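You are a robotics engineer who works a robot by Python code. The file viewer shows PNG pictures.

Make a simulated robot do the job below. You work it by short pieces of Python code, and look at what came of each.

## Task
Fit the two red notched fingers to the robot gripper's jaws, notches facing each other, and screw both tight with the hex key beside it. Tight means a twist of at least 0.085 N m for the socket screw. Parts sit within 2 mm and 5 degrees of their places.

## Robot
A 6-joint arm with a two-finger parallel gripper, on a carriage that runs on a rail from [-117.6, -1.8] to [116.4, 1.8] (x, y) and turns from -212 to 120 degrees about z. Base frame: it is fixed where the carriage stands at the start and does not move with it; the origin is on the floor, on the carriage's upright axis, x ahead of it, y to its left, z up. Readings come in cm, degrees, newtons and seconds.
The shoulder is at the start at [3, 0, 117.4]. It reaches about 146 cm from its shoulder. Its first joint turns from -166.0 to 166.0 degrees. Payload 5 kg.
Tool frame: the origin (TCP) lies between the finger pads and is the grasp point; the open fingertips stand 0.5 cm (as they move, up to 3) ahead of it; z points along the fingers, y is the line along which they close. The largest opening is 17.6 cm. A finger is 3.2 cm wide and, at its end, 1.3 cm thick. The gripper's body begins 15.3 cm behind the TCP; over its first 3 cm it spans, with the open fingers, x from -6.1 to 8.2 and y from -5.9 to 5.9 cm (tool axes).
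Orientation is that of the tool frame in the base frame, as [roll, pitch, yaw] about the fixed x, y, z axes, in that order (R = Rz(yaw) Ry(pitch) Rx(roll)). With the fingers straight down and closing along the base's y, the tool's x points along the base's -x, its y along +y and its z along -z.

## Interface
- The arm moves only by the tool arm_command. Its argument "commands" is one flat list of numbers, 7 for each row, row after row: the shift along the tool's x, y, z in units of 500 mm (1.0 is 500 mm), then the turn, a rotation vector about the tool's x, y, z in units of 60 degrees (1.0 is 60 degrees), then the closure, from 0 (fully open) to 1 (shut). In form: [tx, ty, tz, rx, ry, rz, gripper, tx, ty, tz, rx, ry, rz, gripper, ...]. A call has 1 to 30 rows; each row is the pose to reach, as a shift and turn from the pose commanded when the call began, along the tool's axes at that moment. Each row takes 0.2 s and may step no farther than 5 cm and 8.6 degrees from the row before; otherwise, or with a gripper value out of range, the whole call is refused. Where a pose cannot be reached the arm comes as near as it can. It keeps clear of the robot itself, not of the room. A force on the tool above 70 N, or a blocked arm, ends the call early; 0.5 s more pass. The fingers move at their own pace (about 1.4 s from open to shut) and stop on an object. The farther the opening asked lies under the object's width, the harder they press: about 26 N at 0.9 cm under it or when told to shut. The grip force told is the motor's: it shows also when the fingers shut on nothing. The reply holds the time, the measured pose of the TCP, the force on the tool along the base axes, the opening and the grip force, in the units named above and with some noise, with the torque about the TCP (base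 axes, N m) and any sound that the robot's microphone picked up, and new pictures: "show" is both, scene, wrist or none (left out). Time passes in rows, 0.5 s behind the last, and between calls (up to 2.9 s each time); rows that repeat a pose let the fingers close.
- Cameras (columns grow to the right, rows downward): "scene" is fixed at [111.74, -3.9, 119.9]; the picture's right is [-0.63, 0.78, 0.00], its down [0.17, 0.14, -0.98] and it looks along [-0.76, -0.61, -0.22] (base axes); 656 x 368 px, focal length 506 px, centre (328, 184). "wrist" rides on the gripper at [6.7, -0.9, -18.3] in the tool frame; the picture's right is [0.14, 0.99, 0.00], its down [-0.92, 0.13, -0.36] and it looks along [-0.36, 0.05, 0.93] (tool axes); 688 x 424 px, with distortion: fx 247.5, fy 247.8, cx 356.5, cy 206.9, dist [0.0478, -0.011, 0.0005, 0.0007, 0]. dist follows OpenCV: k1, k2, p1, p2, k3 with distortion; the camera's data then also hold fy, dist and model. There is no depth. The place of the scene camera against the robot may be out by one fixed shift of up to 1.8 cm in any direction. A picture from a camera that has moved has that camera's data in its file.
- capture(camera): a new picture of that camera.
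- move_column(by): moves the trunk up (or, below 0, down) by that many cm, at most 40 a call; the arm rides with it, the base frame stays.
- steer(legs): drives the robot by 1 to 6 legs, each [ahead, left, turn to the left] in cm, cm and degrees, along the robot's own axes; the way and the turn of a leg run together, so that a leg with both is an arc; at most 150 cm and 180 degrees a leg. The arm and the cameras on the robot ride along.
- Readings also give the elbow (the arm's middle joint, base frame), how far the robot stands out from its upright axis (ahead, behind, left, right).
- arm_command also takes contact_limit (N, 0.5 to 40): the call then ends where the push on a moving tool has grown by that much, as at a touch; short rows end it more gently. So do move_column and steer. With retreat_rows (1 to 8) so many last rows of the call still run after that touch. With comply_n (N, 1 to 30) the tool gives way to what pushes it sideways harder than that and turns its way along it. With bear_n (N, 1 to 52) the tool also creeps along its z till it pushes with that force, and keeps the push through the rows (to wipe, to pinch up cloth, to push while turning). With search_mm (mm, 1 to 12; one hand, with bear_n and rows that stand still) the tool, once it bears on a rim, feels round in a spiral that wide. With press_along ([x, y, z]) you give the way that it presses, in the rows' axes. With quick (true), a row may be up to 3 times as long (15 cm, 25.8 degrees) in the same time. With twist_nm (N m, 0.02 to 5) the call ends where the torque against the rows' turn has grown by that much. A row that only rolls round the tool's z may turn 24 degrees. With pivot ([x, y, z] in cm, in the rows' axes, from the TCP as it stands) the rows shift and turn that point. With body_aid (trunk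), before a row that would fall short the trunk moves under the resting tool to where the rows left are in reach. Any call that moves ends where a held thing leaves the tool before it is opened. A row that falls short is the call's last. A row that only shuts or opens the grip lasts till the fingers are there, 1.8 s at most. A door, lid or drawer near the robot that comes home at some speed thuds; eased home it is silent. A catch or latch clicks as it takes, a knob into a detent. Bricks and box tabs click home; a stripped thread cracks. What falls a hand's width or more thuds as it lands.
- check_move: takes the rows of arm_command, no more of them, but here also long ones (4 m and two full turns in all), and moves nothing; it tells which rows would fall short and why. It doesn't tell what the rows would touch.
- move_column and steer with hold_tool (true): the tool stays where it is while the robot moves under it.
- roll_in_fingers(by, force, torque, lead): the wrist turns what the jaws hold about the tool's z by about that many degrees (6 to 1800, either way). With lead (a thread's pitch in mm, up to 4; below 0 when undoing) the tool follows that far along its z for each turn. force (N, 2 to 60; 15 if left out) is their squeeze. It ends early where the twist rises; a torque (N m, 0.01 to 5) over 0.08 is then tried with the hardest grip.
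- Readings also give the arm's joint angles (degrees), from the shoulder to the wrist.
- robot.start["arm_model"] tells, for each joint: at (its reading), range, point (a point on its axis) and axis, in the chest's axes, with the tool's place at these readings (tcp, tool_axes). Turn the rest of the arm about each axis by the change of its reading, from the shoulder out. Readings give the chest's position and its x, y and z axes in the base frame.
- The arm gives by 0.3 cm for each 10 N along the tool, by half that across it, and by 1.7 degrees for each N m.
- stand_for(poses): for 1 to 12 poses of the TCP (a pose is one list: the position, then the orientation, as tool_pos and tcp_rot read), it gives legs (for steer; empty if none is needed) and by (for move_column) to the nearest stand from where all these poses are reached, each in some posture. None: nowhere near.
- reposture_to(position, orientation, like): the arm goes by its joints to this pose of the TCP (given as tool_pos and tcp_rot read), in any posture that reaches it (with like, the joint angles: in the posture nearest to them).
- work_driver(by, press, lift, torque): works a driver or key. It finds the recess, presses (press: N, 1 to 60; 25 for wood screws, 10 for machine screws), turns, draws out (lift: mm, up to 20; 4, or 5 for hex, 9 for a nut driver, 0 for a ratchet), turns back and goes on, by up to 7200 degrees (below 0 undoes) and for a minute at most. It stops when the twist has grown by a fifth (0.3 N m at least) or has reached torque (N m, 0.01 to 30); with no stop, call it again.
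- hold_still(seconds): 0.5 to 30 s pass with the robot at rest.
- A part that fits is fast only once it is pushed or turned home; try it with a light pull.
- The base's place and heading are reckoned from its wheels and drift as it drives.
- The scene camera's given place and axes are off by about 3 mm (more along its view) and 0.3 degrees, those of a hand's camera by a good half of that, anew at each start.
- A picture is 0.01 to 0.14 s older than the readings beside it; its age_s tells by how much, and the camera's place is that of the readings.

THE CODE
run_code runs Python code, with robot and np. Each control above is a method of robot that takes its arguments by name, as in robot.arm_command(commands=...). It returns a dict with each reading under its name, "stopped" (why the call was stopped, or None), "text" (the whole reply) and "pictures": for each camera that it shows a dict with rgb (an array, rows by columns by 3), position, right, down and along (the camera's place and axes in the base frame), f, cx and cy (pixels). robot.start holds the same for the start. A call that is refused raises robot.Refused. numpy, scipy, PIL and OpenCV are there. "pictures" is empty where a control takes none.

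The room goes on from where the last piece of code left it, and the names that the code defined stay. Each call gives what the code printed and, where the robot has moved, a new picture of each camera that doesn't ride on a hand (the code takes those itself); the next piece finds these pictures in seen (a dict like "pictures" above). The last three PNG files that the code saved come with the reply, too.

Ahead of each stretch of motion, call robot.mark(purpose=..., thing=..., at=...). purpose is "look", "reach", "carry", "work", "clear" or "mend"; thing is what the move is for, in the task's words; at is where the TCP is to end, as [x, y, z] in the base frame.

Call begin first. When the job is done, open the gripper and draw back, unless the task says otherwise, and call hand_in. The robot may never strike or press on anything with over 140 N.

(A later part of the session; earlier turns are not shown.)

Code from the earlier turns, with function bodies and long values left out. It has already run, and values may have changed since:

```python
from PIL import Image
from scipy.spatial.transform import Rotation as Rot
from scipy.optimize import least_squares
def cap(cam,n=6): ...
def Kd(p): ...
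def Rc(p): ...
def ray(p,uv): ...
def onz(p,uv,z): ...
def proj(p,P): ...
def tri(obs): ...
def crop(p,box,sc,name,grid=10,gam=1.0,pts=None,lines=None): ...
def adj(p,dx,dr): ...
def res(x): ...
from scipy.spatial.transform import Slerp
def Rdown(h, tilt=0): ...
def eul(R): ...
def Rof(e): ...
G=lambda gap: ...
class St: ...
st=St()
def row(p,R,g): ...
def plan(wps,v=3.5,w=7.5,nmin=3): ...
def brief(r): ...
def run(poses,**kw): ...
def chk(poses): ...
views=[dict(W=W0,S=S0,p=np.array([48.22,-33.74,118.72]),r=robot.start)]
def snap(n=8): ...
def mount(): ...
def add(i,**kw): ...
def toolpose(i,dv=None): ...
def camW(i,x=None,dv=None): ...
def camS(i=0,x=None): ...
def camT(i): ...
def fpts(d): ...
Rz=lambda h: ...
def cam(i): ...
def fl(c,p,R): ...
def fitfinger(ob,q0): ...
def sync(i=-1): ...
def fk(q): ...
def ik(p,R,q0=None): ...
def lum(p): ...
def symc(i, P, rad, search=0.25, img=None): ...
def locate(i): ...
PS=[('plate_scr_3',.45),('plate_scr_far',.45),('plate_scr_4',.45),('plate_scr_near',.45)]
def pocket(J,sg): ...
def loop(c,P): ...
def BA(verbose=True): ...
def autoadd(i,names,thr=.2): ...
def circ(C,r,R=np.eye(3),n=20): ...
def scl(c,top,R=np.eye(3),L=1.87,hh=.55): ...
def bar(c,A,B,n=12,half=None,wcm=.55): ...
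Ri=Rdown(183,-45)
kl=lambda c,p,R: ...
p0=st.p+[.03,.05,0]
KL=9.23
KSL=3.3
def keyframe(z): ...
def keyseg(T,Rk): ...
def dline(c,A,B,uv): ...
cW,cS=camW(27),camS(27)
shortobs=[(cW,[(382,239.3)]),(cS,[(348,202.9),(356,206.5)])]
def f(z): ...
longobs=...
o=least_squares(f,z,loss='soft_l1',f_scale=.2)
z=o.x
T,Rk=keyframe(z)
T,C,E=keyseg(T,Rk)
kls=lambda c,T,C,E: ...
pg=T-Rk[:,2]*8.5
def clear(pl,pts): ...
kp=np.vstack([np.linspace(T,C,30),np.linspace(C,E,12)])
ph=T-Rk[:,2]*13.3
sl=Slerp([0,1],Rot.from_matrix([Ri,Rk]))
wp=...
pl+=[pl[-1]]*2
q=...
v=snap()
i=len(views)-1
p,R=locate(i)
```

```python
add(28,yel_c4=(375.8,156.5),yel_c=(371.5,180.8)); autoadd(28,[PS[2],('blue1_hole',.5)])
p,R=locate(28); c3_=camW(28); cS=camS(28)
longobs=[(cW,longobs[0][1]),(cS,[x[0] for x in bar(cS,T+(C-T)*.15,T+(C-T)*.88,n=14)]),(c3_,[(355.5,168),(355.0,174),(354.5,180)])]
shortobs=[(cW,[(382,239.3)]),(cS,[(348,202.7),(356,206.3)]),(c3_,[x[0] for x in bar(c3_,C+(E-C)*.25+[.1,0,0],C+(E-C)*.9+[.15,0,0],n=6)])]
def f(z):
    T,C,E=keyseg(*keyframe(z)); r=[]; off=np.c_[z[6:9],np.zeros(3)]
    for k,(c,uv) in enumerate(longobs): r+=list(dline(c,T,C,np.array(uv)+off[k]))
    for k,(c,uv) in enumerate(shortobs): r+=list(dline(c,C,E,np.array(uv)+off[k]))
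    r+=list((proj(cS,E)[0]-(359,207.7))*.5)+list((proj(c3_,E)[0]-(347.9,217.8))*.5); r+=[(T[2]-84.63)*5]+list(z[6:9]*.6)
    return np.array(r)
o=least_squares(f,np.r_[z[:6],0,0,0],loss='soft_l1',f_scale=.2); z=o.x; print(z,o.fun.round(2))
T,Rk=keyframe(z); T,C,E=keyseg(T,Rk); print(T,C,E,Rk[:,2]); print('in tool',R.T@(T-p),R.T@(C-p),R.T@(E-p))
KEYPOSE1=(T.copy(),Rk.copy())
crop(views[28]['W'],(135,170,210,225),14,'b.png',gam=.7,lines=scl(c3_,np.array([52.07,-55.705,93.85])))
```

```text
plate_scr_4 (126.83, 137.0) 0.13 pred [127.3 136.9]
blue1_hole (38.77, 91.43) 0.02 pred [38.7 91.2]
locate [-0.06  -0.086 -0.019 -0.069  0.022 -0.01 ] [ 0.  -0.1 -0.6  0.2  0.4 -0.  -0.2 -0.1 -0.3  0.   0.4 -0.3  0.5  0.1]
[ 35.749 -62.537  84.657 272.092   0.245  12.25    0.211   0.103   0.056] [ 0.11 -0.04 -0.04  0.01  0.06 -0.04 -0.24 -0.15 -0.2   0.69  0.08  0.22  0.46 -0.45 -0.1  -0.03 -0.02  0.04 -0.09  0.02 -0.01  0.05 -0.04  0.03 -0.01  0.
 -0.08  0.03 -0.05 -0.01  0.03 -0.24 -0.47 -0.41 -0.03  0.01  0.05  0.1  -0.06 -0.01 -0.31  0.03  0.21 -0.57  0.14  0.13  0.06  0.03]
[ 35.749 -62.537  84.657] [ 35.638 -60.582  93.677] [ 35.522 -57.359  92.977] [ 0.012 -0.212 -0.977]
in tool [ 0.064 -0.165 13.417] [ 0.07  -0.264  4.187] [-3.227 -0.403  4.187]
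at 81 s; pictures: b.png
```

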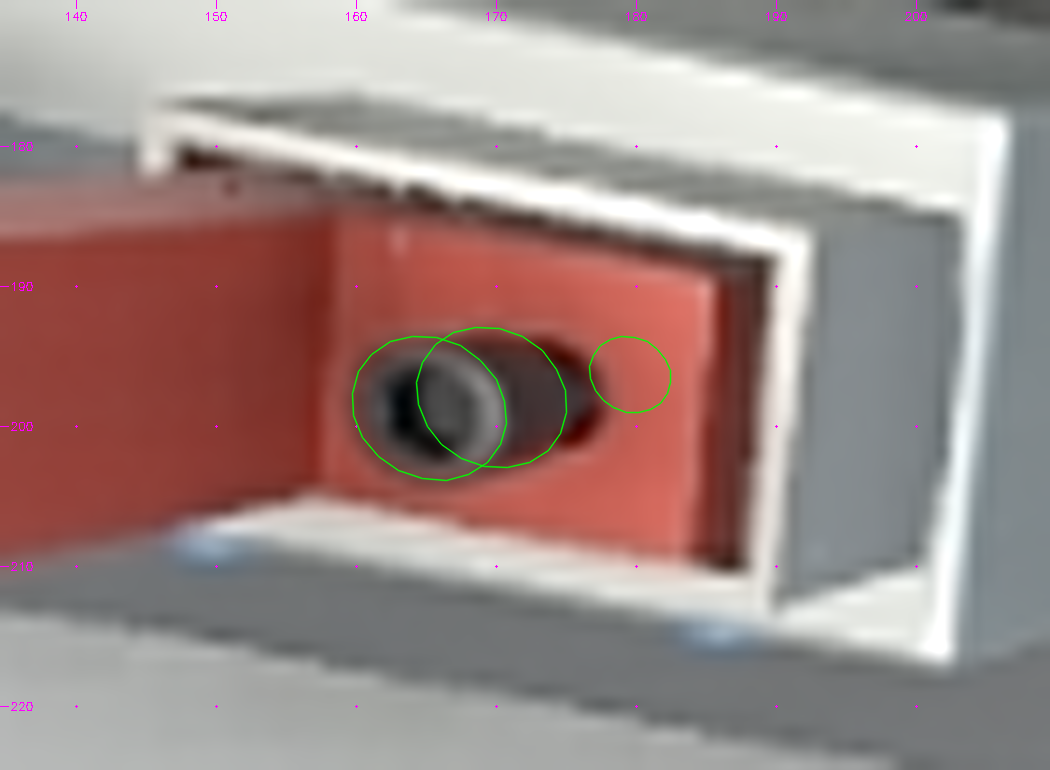

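```python
pg=T-Rk[:,2]*8.5+[.07,-.02,-.03]
pl=plan([(pg,Rk,G(1.6))],v=1.3); pl+=[pl[-1]]
r=run(pl)
v=snap(); i=len(views)-1
autoadd(i,[PS[0],PS[1],PS[2],('yel_hole2',.5)])
p,R=locate(i); print(p,eul(R),st.p,eul(st.R)); print('in tool',R.T@(T-p),R.T@(C-p),R.T@(E-p))
crop(v['W'],(310,130,420,255),8,'b.png',gam=.8,lines=kls(camT(i),*keyseg(np.array([0,0,8.5]),np.eye(3))))
crop(v['S'],(300,150,390,260),9,'c.png',lines=kls(camS(i),*keyseg(p+R[:,2]*8.5,R)))
```

```text
{'stopped': None, 'time_s': 82.7, 'tool_pos': [35.71, -60.71, 93.02], 'tcp_rot': [-179.5, -12.2, -87.8], 'contact_force': [0.1, 1.3, 0.7], 'ft_torque': [-0.02, -0.01, 0.02], 'finger_gap': 1.71, 'grasp_force': 0.0, 'joint angles': [59.1, 35.4, 0.0, 123.5, -28.9, 11.5, -123.5]}
   joints allow a turn about the tool's z of : [300.0, -50.0]
view 29
plate_scr_3 (224.99, 175.25) 0.05 pred [226.4 174. ]
plate_scr_far (218.84, 250.29) 0.1 pred [220.3 249.1]
plate_scr_4 (88.48, 153.53) 0.15 pred [ 90.4 151.9]
yel_hole2 (317.27, 168.53) 0.04 pred [319.4 167.4]
locate [-0.147 -0.136  0.009  0.006  0.044 -0.097] [ 0.   0.   0.1 -0.1 -0.2 -0.   0.5 -0.1]
[ 35.702 -60.671  92.967] [-179.599  -12.257  -87.769] [ 35.717 -60.756  92.934] [-179.751  -12.25   -87.935]
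in tool [0.06  0.085 8.517] [ 0.061  0.055 -0.713] [-3.239  0.046 -0.714]
at 83 s; pictures: scene, b.png, c.png
```

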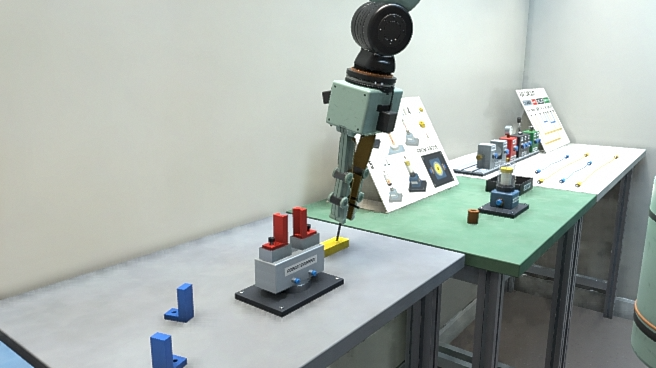

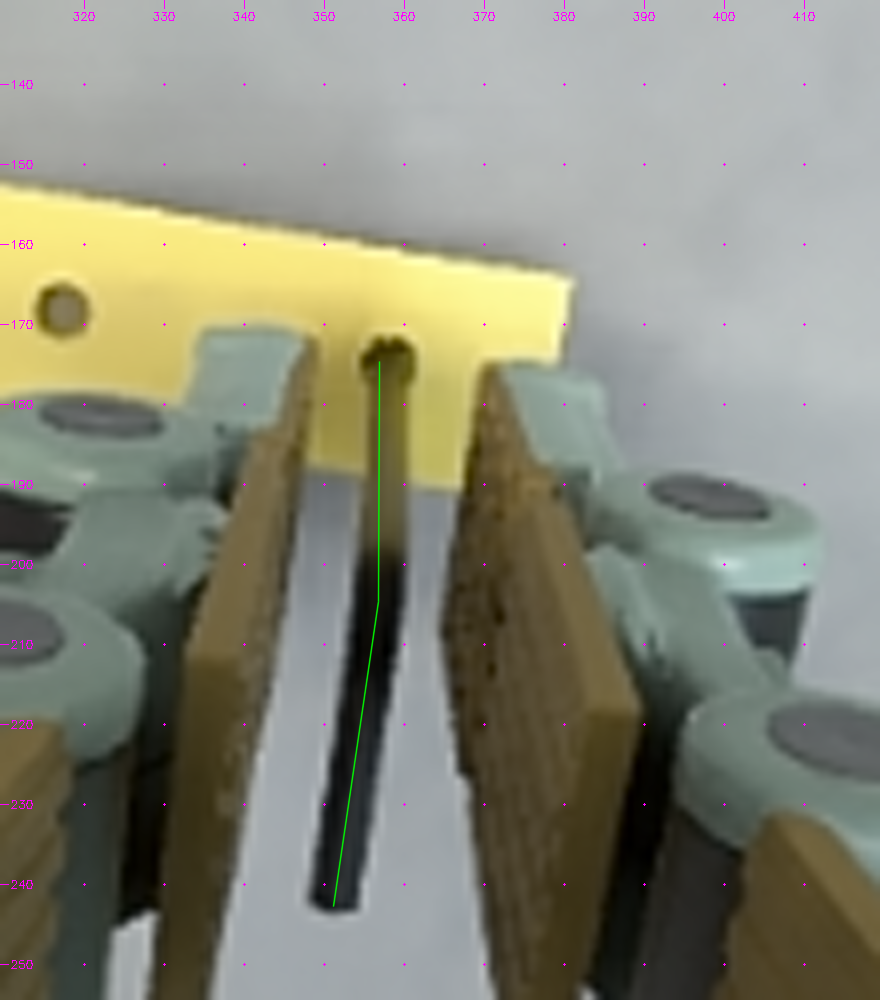

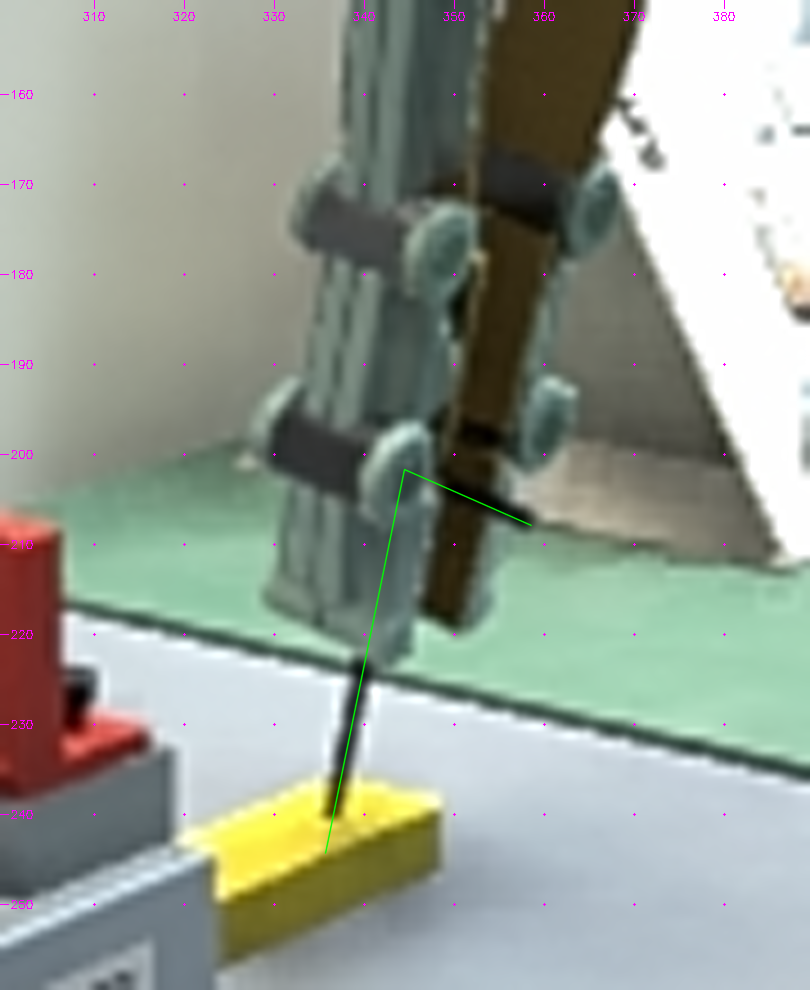

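```python
t=st.p+Rk@np.array([.03,.04,0])
r=run([(t,Rk,G(1.25)),(t,Rk,1.0)])
GRIP2=dict(cmd=t.copy(),R=Rk.copy())
HR=np.array([60.47,-55.58,93.85]); HL=np.array([52.07,-55.705,93.85])
Rd=Rdown(250); kt=np.array([.03,0,8.52]); pt=HR+[0,0,.6]-Rd@kt
robot.mark(purpose='carry',thing='hex key to the right screw',at=pt.tolist())
if r['finger_gap']>.35 and not r['stopped']:
    up=-Rk[:,2]
    pl=plan([(t+up*1.5,Rk,1),(t+up*4,Rk,1),((45,-58,106.8),Rdown(260,4),1),((57,-56,107.6),Rd,1),(pt+[.5,0,3.6],Rd,1),(pt,Rd,1)],v=2.2,w=5)
    pl=[(t+up*.15,Rk,1)]+pl+[pl[-1]]*2
    print(len(pl),np.array([a[0]+a[1]@kt for a in pl]).round(1))
    r=run(pl)
v=snap(); i=len(views)-1
autoadd(i,PS+[('yel_hole2',.5),('yel_hole',.5),('blue1_hole',.5)],thr=.13)
p,R=locate(i); print(p,eul(R),st.p,'tip',p+R@kt,HR)
crop(v['W'],(0,0,688,424),2,'a.png',grid=50)
crop(v['W'],(325,145,395,255),9,'b.png',gam=.7,lines=kls(camT(i),*keyseg(kt,np.eye(3)))+loop(camW(i),circ(HR,.47)))
crop(v['S'],(235,140,320,260),8,'c.png',gam=.8,lines=kls(camS(i),*keyseg(p+R@kt,R)))
```

```text
{'stopped': None, 'time_s': 83.7, 'tool_pos': [35.51, -60.79, 92.96], 'tcp_rot': [-179.5, -12.3, -87.8], 'contact_force': [-0.5, -0.5, 1.0], 'ft_torque': [-0.07, -0.01, 0.02], 'finger_gap': 0.5, 'grasp_force': 22.9, 'joint angles': [59.1, 35.4, 0.0, 123.4, -28.8, 11.5, -123.6]}
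   joints allow a turn about the tool's z of : [300.0, -50.0]
23 [[ 35.8 -62.6  84.8]
 [ 35.8 -62.5  85.3]
 [ 35.8 -62.2  86.7]
 [ 35.7 -61.7  88.7]
 [ 36.1 -61.2  90.6]
 [ 37.1 -60.7  92.5]
 [ 38.6 -60.2  94.3]
 [ 40.3 -59.8  96. ]
 [ 42.2 -59.3  97.3]
 [ 44.  -58.9  98.1]
 [ 45.8 -58.4  98.4]
 [ 47.7 -57.9  98.6]
 [ 49.8 -57.5  98.8]
 [ 52.  -57.   98.9]
 [ 54.2 -56.5  99. ]
 [ 56.4 -56.1  99.1]
 [ 58.7 -55.8  98.9]
 [ 60.8 -55.6  98.3]
 [ 60.9 -55.6  97. ]
 [ 60.7 -55.6  95.4]
 [ 60.5 -55.6  94.4]
 [ 60.5 -55.6  94.4]
 [ 60.5 -55.6  94.4]]
{'stopped': None, 'time_s': 88.5, 'tool_pos': [60.53, -55.49, 102.89], 'tcp_rot': [179.9, -0.1, -109.8], 'contact_force': [-0.1, 0.5, -0.1], 'ft_torque': [0.02, 0.0, -0.02], 'finger_gap': 0.5, 'grasp_force': 22.1, 'joint angles': [44.0, 37.8, 0.0, 96.8, -0.1, 45.3, -114.0]}
   mean force : [-0.12, -0.01, -0.79]
   joints allow a turn about the tool's z of : [280.0, -50.0]
view 30
plate_scr_3 (429.85, 110.04) 0.08 pred [431.5 110.2]
plate_scr_far (436.3, 170.41) 0.08 pred [437.7 170.6]
plate_scr_4 (333.5, 133.75) 0.12 pred [335.  133.8]
plate_scr_near (350.08, 187.75) 0.39 pred [348.9 190. ]
yel_hole2 (506.84, 70.91) 0.01 pred [508.6  70.9]
yel_hole (544.83, 60.9) 0.01 pred [546.7  61.2]
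blue1_hole (257.96, 127.74) 0.08 pred [259.7 127.5]
locate [-0.151  0.051  0.004  0.009  0.119 -0.04 ] [ 0.  -0.  -0.1  0.2  0.1 -0.1  0.3 -0.3  0.1  0.  -0.1 -0.1]
[ 60.559 -55.59  102.835] [ 179.941   -0.137 -109.894] [ 60.48  -55.552 102.97 ] tip [ 60.534 -55.634  94.315] [ 60.47 -55.58  93.85]
at 88 s; pictures: scene, a.png, b.png, c.png
```

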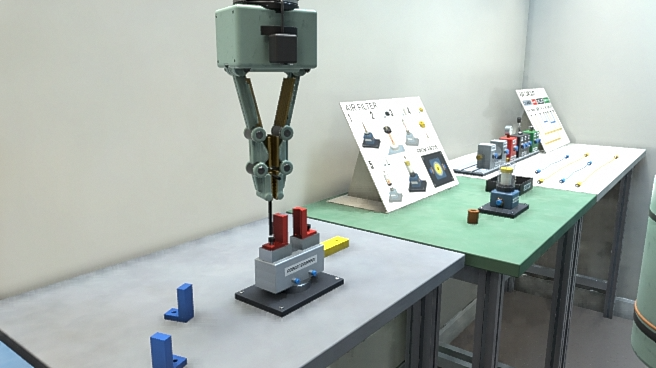

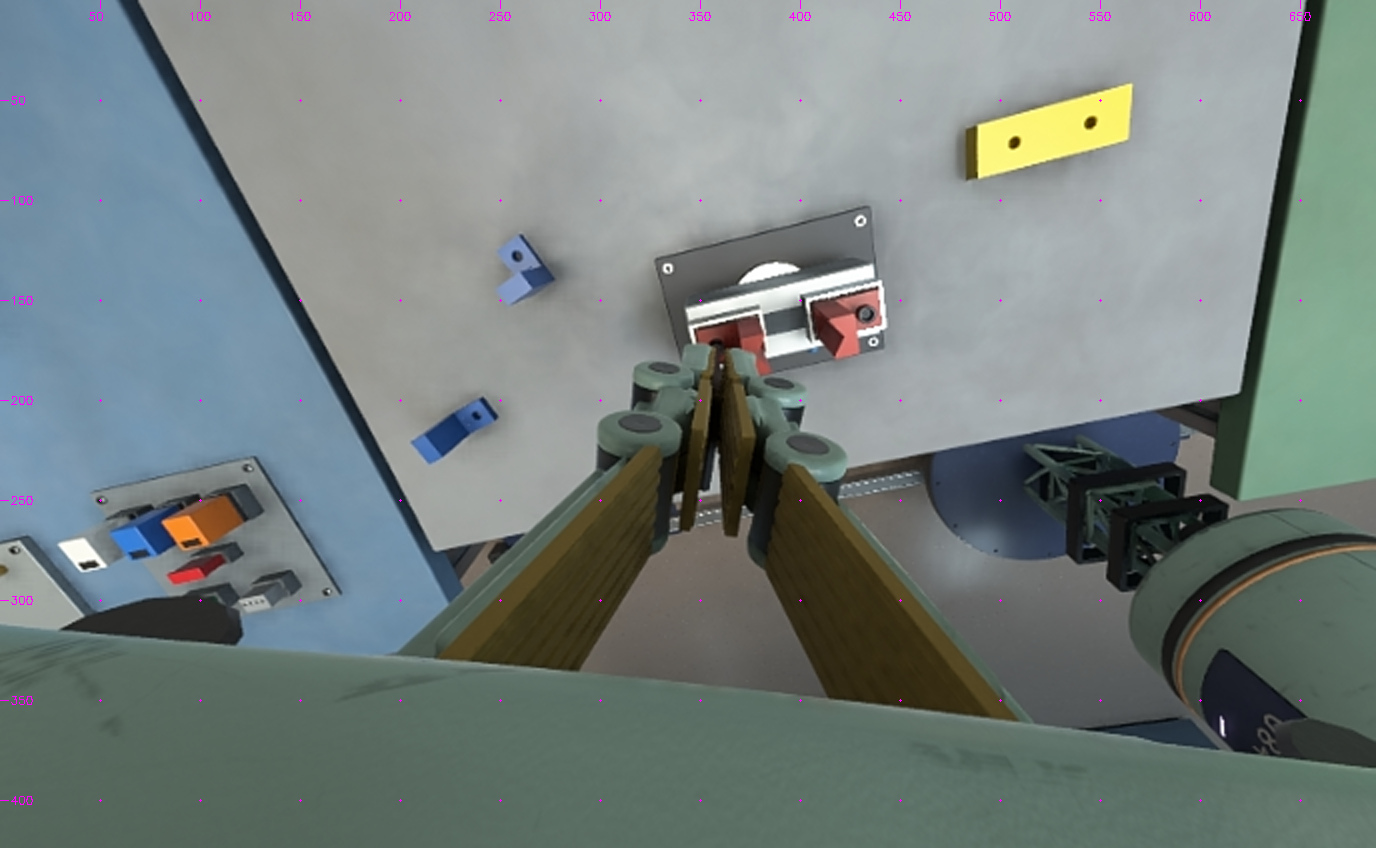

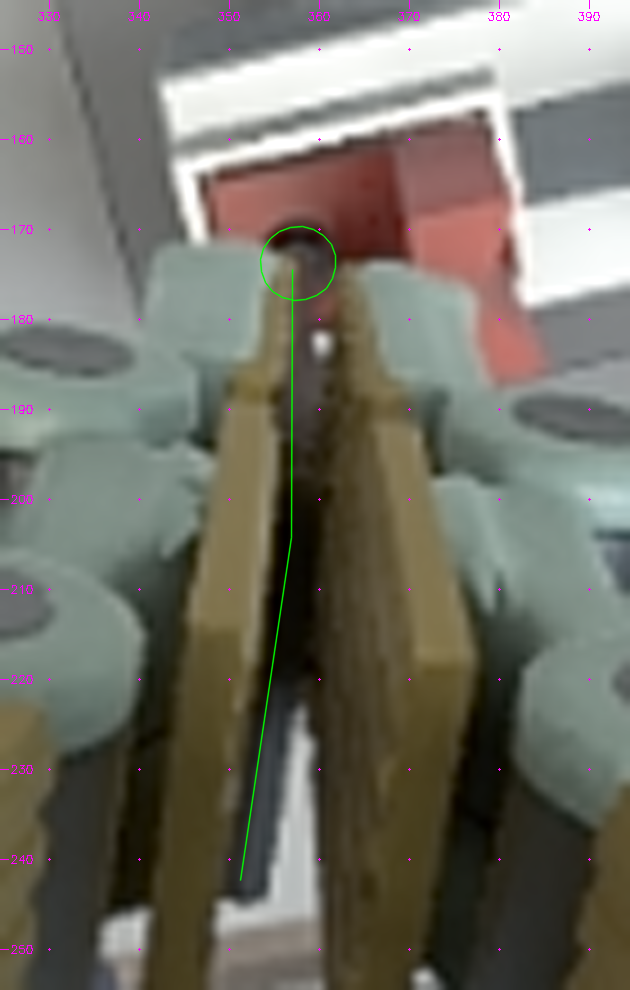

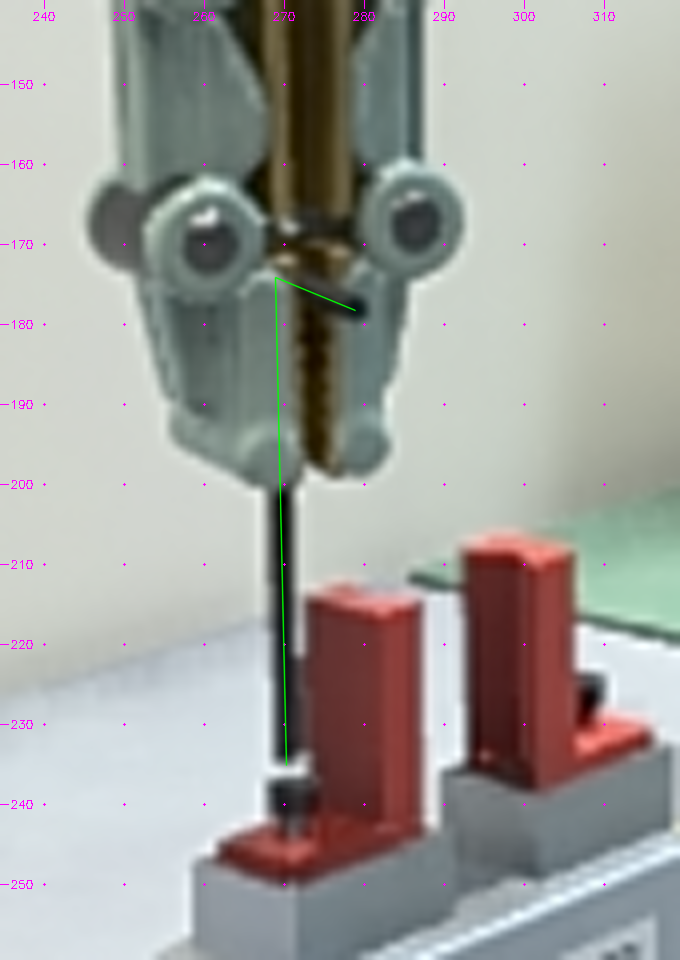

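```python
cS=camS(30); b=bar(cS,p+R@(kt-[0,0,2.6]),p+R@(kt-[0,0,5.0]),n=8,half=3.2); print(np.array([x[0] for x in b]), dline(cS,p,p+R[:,2],np.array([x[0] for x in b])))
crop(views[30]['W'],(345,160,375,200),24,'a.png',gam=.5,grid=5,pts=proj(camT(30),[kt,kt-[.2,0,0]]))
crop(views[30]['S'],(255,215,290,252),24,'b.png',gam=.7,grid=5,pts=proj(cS,[HR,p+R@kt]))
crop(views[30]['W'],(395,130,450,185),16,'c.png',gam=.7,lines=loop(camW(30),circ(HL,.47)))
uv,e=symc(30,HL,.45); print(uv,e,tri([(camW(30),uv),(camW(28),(165.4,199.3))]))
print(onz(camT(30),(351,245.2),-.72),onz(camT(29),(351,243.2),-.72))
```

```text
[[269.63  218.308]
 [269.579 216.069]
 [269.728 213.821]
 [269.677 211.573]
 [269.626 209.32 ]
 [269.624 207.062]
 [269.623 204.799]
 [269.522 202.534]] [0.335 0.335 0.136 0.136 0.136 0.086 0.036 0.086]
(434.75, 157.96) 0.34444991586928375 (array([ 51.958, -55.632,  93.99 ]), [array([-0.1, -0.5]), array([-0.2,  0.6])])
[-3.526  0.016 -0.72 ] [-3.345 -0.007 -0.72 ]
at 88 s; pictures: a.png, b.png, c.png
```

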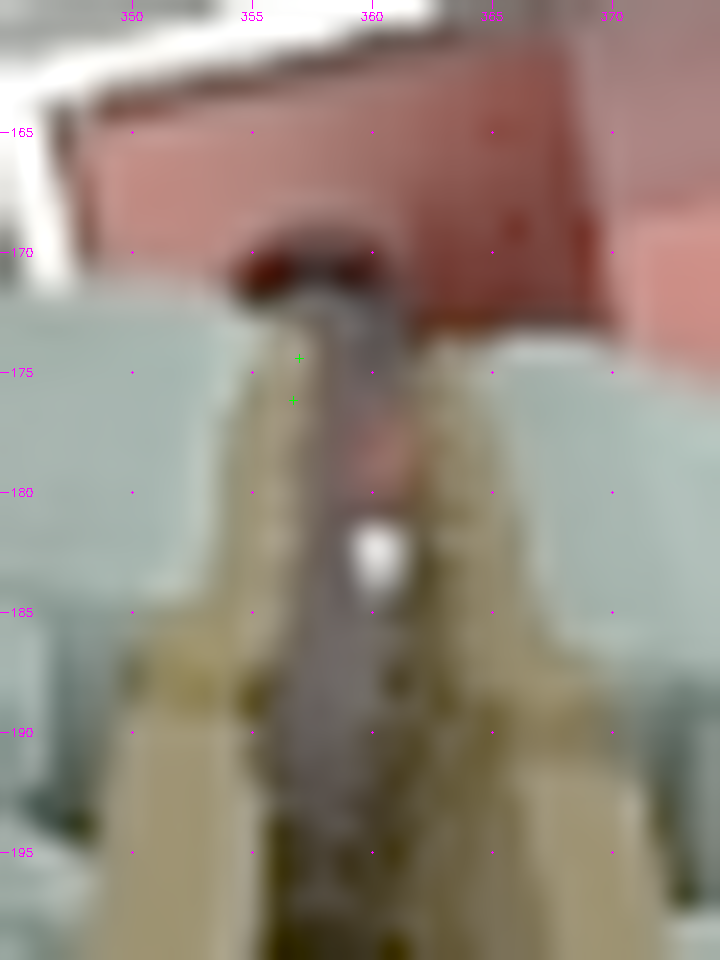

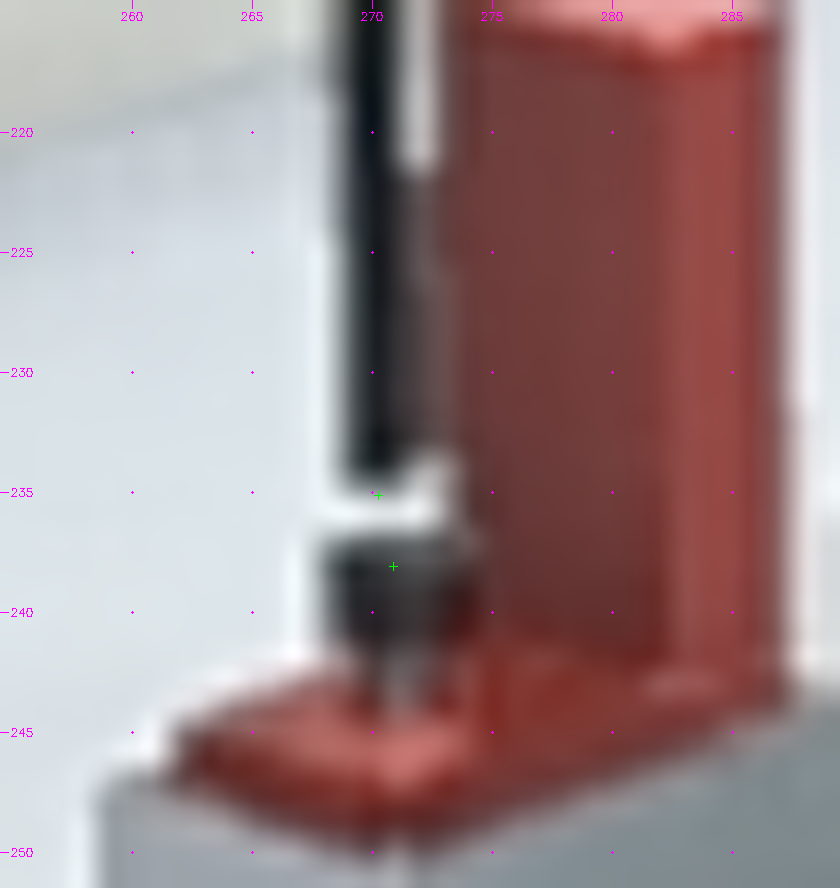

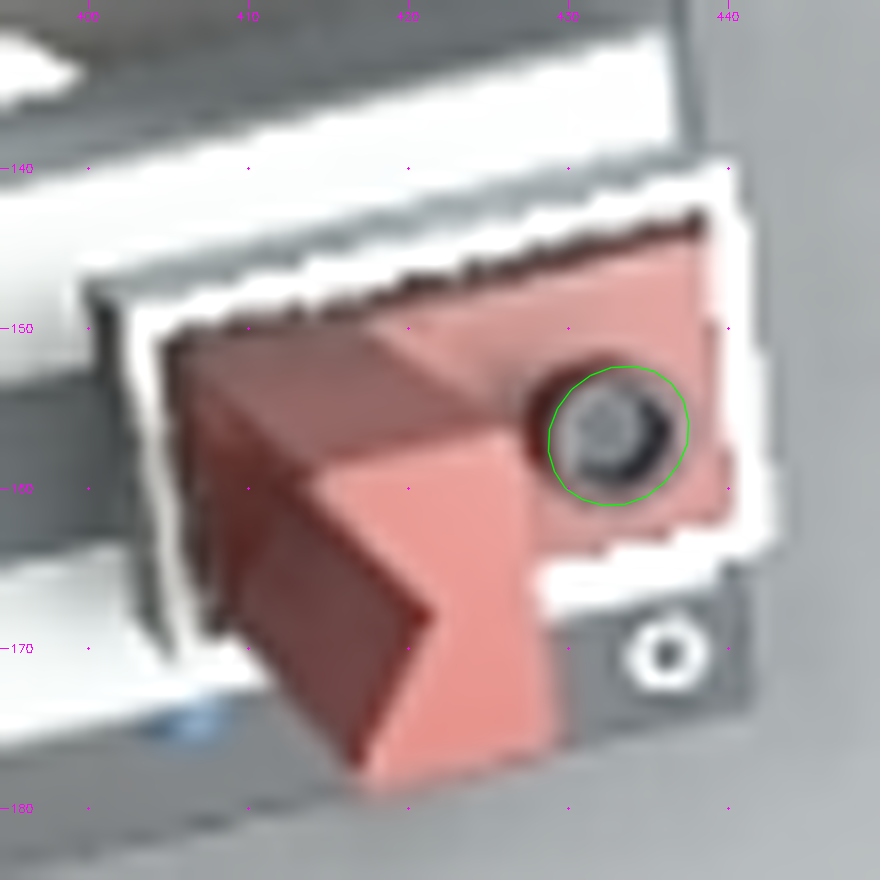

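```python
robot.mark(purpose='work',thing='right socket screw, tighten with the hex key',at=(st.p-[0,0,1.4]).tolist())
r=robot.work_driver(by=2880,press=10,lift=5,torque=0.15); st.last=r
print(r['text'])
v=snap(); i=len(views)-1
autoadd(i,PS+[('yel_hole2',.5),('yel_hole',.5),('blue1_hole',.5),('blue2_hole',.5)],thr=.11)
p,R=locate(i); print(p,eul(R),'tip',p+R@kt,HR)
crop(v['W'],(0,0,688,424),2,'a.png',grid=50)
crop(v['W'],(325,145,395,255),9,'b.png',gam=.7,lines=kls(camT(i),*keyseg(kt,np.eye(3))))
crop(v['S'],(235,160,320,260),10,'c.png',gam=.8,pts=proj(camS(i),[HR,p+R@kt]))
```

```text
time_s: 122.2
tool_pos: [60.59, -55.64, 102.47]
tcp_rot: [179.9, -0.6, -115.0]
contact_force: [0.0, 0.8, 7.2]
mean force: [0.02, -0.17, 4.07]
ft_torque: [0.01, 0.03, -0.01]
finger_gap: 0.5
grasp_force: 23.3
joint angles: [43.7, 38.1, 0.0, 97.0, -1.0, 44.8, -108.0]
elbow: [34.86, -29.83, 165.67]
trunk travel left (down, up): [-14.1, 20.9]
robot x, y, heading: [0.11, -0.17, -0.0]
stands out: [139.6, 140.8, 34.0, 64.0]
chest position: [-0.03, 0.0, 117.45]
chest axes: [[1.0, 0.0, 0.0002], [0.0, 1.0, -0.0002], [-0.0002, 0.0002, 1.0]]
turned: 0.0
stopped: the bit has found no recess
view 31
plate_scr_3 (426.64, 104.33) 0.08 pred [427.5 103.9]
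plate_scr_far (438.86, 164.99) 0.07 pred [439.5 164.5]
plate_scr_4 (331.02, 137.4) 0.08 pred [332.  136.9]
plate_scr_near (352.24, 191.68) 0.38 pred [351.  192.1]
yel_hole2 (502.76, 56.61) 0.03 pred [503.4  56. ]
yel_hole (541.72, 42.19) 0.02 pred [542.4  42.1]
blue1_hole (255.63, 138.2) 0.05 pred [256.8 137.6]
blue2_hole (242.44, 219.86) 0.07 pred [243.7 219.3]
locate [-0.115 -0.024 -0.049  0.021  0.021 -0.011] [-0.1 -0.1 -0.2  0.3  0.1 -0.1  0.3 -0.1  0.4 -0.1  0.1 -0.1 -0.2 -0.2]
[ 60.601 -55.605 102.327] [ 179.839   -0.6   -114.978] tip [ 60.529 -55.703  93.808] [ 60.47 -55.58  93.85]
at 122 s; pictures: scene, a.png, b.png, c.png
```

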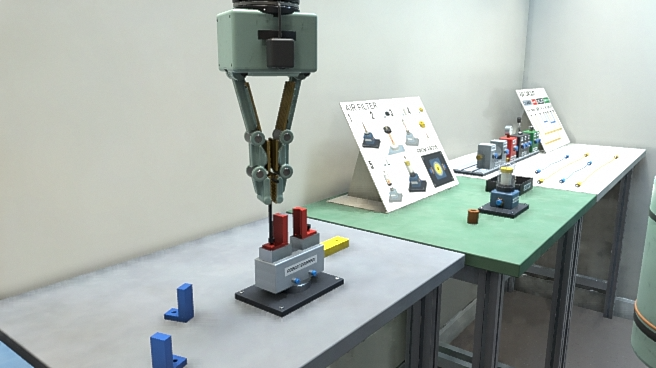

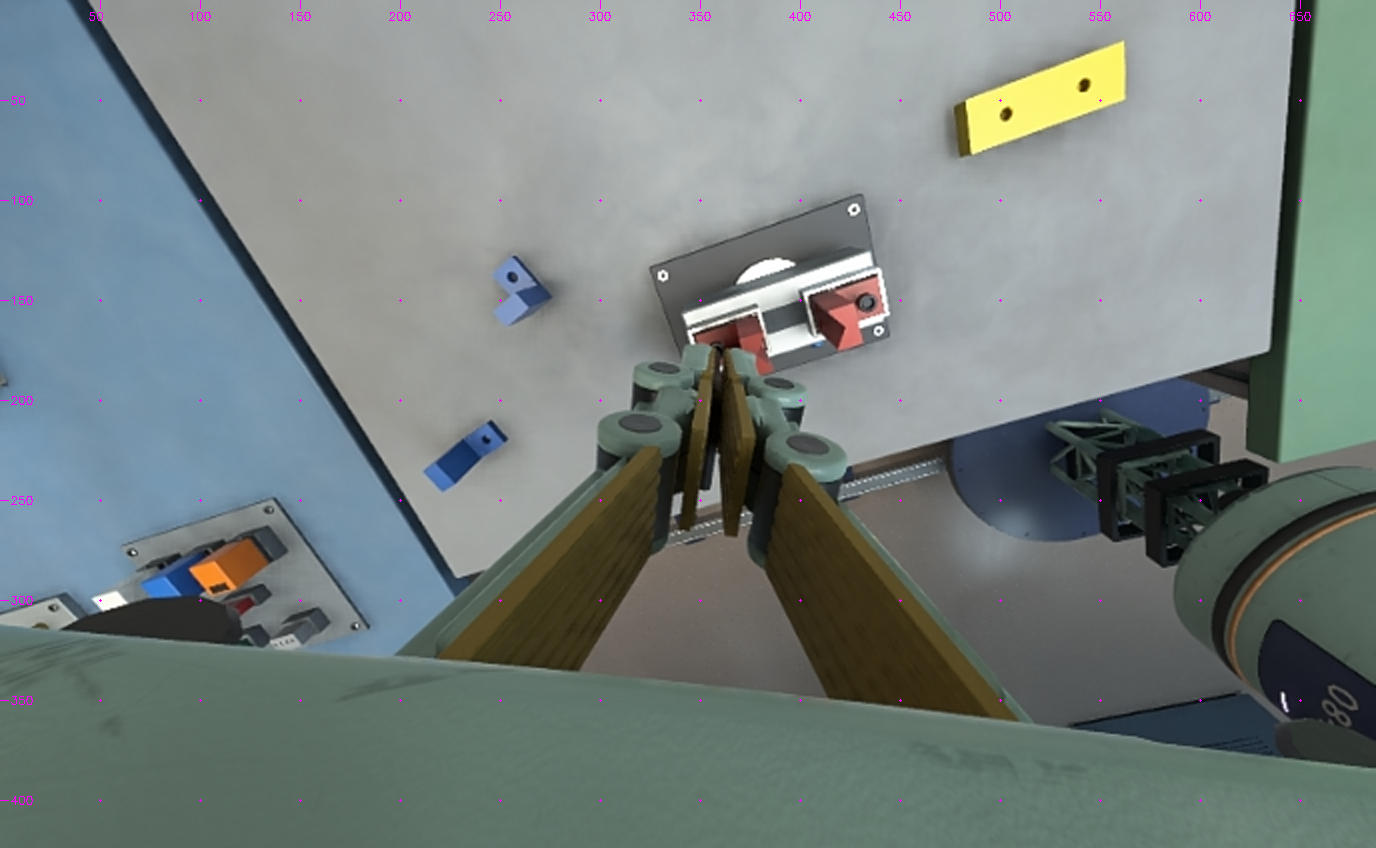

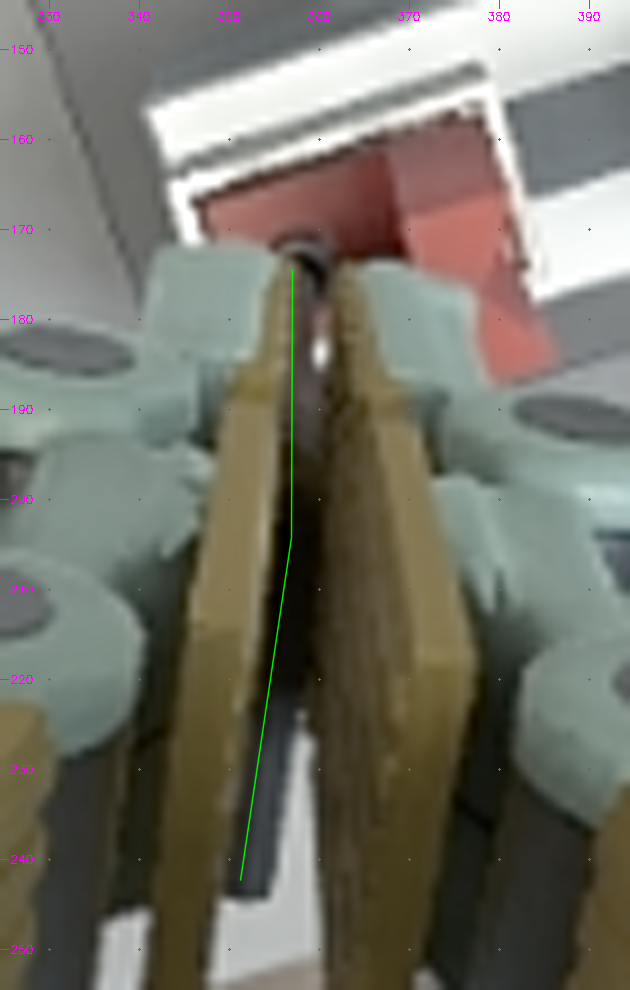

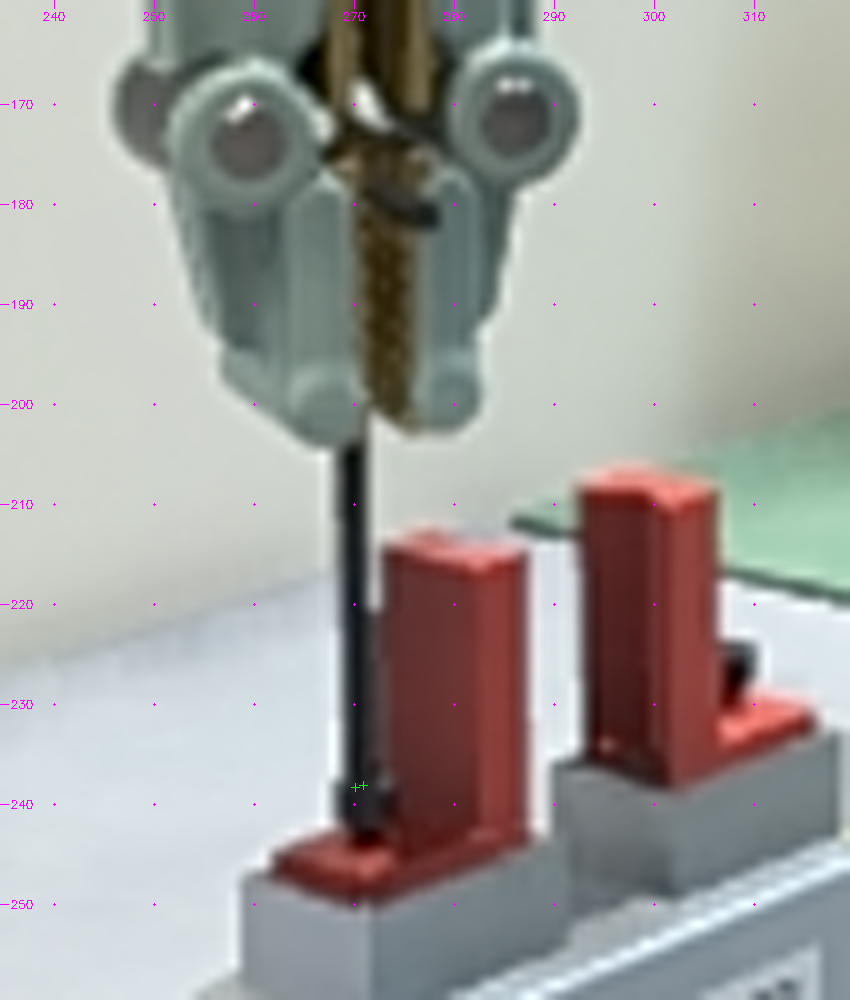

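```python
a=crop(views[30]['W'],(347,162,372,190),24,None,gam=.5,grid=5,lines=loop(camW(30),circ(HR,.47)))
b=crop(views[31]['W'],(347,162,372,190),24,None,gam=.5,grid=5,lines=loop(camW(31),circ(HR,.47)))
Image.fromarray(np.hstack([a,b])).save('a.png')
ims=[crop(views[k]['S'],(260,222,282,252),20,None,gam=.55,grid=5) for k in (28,30,31)]
Image.fromarray(np.hstack(ims)).save('b.png')
def leftedge(S,rows,x0=264,x1=272):
    out=[]
    for y in rows:
        pr=lum(S)[y,x0:x1]; bg=pr[:2].mean(); lo=pr.min(); h=(bg+lo)/2; k=np.argmax(pr<h); out.append(x0+k-1+(pr[k-1]-h)/(pr[k-1]-pr[k]))
    return np.array(out)
rows=list(range(206,242,2))
for k in (28,30,31): print(k,leftedge(views[k]['S'],rows).round(2))
for k in (30,31):
    p,R=toolpose(k); u=proj(camS(),[p+R[:,2]*3,p+R[:,2]*9]); print(k,'axis',np.interp(rows,u[:,1],u[:,0]).round(2))
ims=[crop(views[k]['W'],bx,30,None,gam=.6,grid=0) for k,bx in ((13,(351,176,366,191)),(17,(351,176,366,191)),(21,(349,193,364,208)))]
Image.fromarray(np.hstack(ims)).save('c.png')
```

```text
28 [267.62 270.29 267.5  265.64 264.75 264.9  263.98 263.93 263.97 263.96 265.49 264.75 267.92 264.75 264.   269.78 267.81 268.  ]
30 [268.2  268.2  268.2  268.21 268.5  268.44 268.48 268.64 268.62 268.63 268.78 268.77 268.75 268.76 268.74 270.57 267.89 268.03]
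31 [268.13 268.24 268.19 268.45 268.46 268.45 268.63 268.63 268.63 268.77 268.76 268.76 268.76 268.86 268.87 268.86 268.14 268.01]
30 axis [269.69 269.73 269.78 269.82 269.87 269.91 269.96 270.   270.05 270.09 270.14 270.18 270.23 270.28 270.32 270.37 270.41 270.42]
31 axis [269.39 269.43 269.48 269.52 269.57 269.61 269.65 269.7  269.74 269.79 269.83 269.87 269.92 269.96 270.01 270.05 270.09 270.14]
at 122 s; pictures: a.png, b.png, c.png
```

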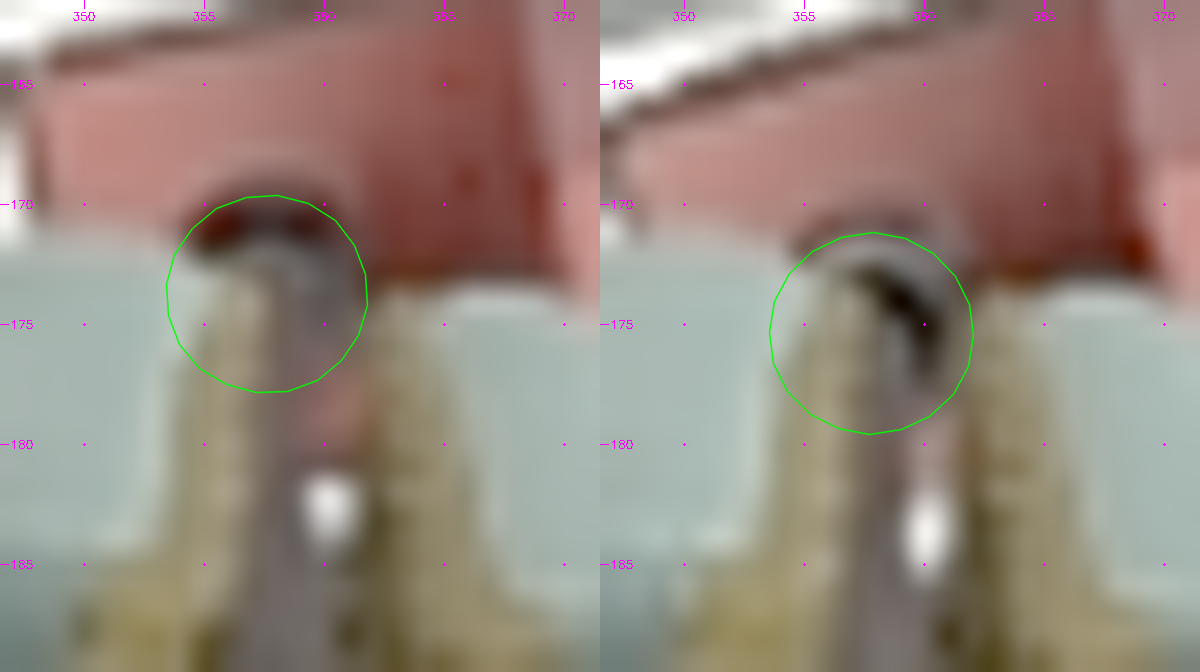

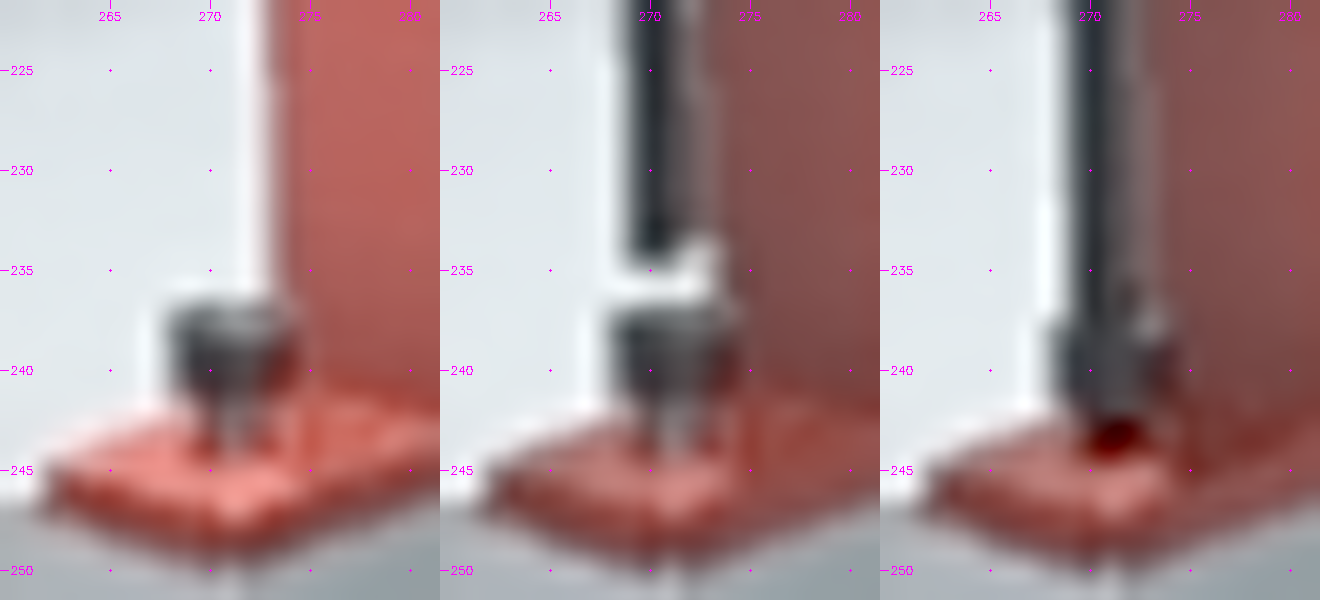

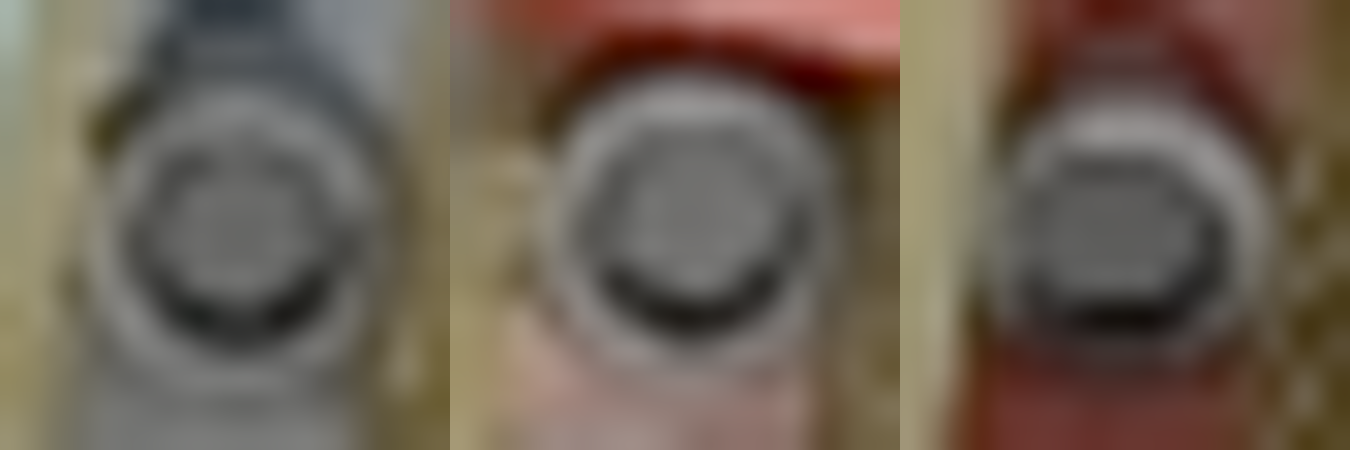

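```python
kt=np.array([-.12,0.01,8.5])
p,R=toolpose(31); st.p=p+[0,0,-.1]; st.R=Rot.from_matrix([R,Rof(st.last['tcp_rot'])]).mean().as_matrix(); st.g=1
HR=np.array([60.46,-55.60,93.8]); Rd=Rdown(245)
pt=HR+[0,0,.25]-Rd@kt; print(pt-st.p)
robot.mark(purpose='mend',thing='hex key, centre it on the right screw',at=pt.tolist())
r=run([(st.p+[0,0,.3],st.R,1),(pt,Rd,1),(pt,Rd,1)])
ALL=PS+[('yel_hole2',.5),('yel_hole',.5),('blue1_hole',.5),('blue2_hole',.5)]
import io,contextlib
def look(H,show=True):
    v=snap(); i=len(views)-1
    with contextlib.redirect_stdout(io.StringIO()): autoadd(i,ALL,thr=.11)
    p,R=locate(i); tip=p+R@kt; print('tool',p,eul(R),'tip',tip,'tip-head',tip-H)
    if show:
        a=crop(v['W'],(345,160,373,190),22,None,gam=.5,grid=5,lines=loop(camW(i),circ(H,.5)),pts=proj(camT(i),[kt]))
        u=proj(camS(),H)[0].astype(int); b=crop(v['S'],(u[0]-14,u[1]-18,u[0]+14,u[1]+12),22,None,gam=.55,grid=5)
        Image.fromarray(np.hstack([a,b])).save('a.png')
    return p,R,tip
p,R,tip=look(HR)
print(leftedge(views[-1]['S'],rows).round(2))
```

```text
[-0.183 -0.108  0.323]
{'stopped': None, 'time_s': 123.0, 'tool_pos': [60.51, -55.56, 102.25], 'tcp_rot': [-179.9, -0.2, -114.9], 'contact_force': [-0.6, 0.1, -0.5], 'ft_torque': [0.04, -0.04, 0.0], 'finger_gap': 0.5, 'grasp_force': 22.7, 'joint angles': [44.0, 38.0, 0.0, 97.2, -0.2, 44.7, -109.0]}
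   joints allow a turn about the tool's z of : [280.0, -60.0]
view 32
locate [-0.039 -0.082 -0.107 -0.09   0.129 -0.013] [-0.  -0.1  0.1  0.1  0.5 -0.5  0.   0.1 -0.1 -0.3]
tool [ 60.392 -55.633 102.292] [-179.94    -0.248 -114.886] tip [ 60.426 -55.557  93.792] tip-head [-0.034  0.043 -0.008]
[268.77 268.76 268.79 268.88 268.87 268.85 268.88 268.89 269.14 269.16 269.15 269.13 269.42 269.41 269.44 269.59 268.11 268.  ]
at 123 s; pictures: scene, a.png
```

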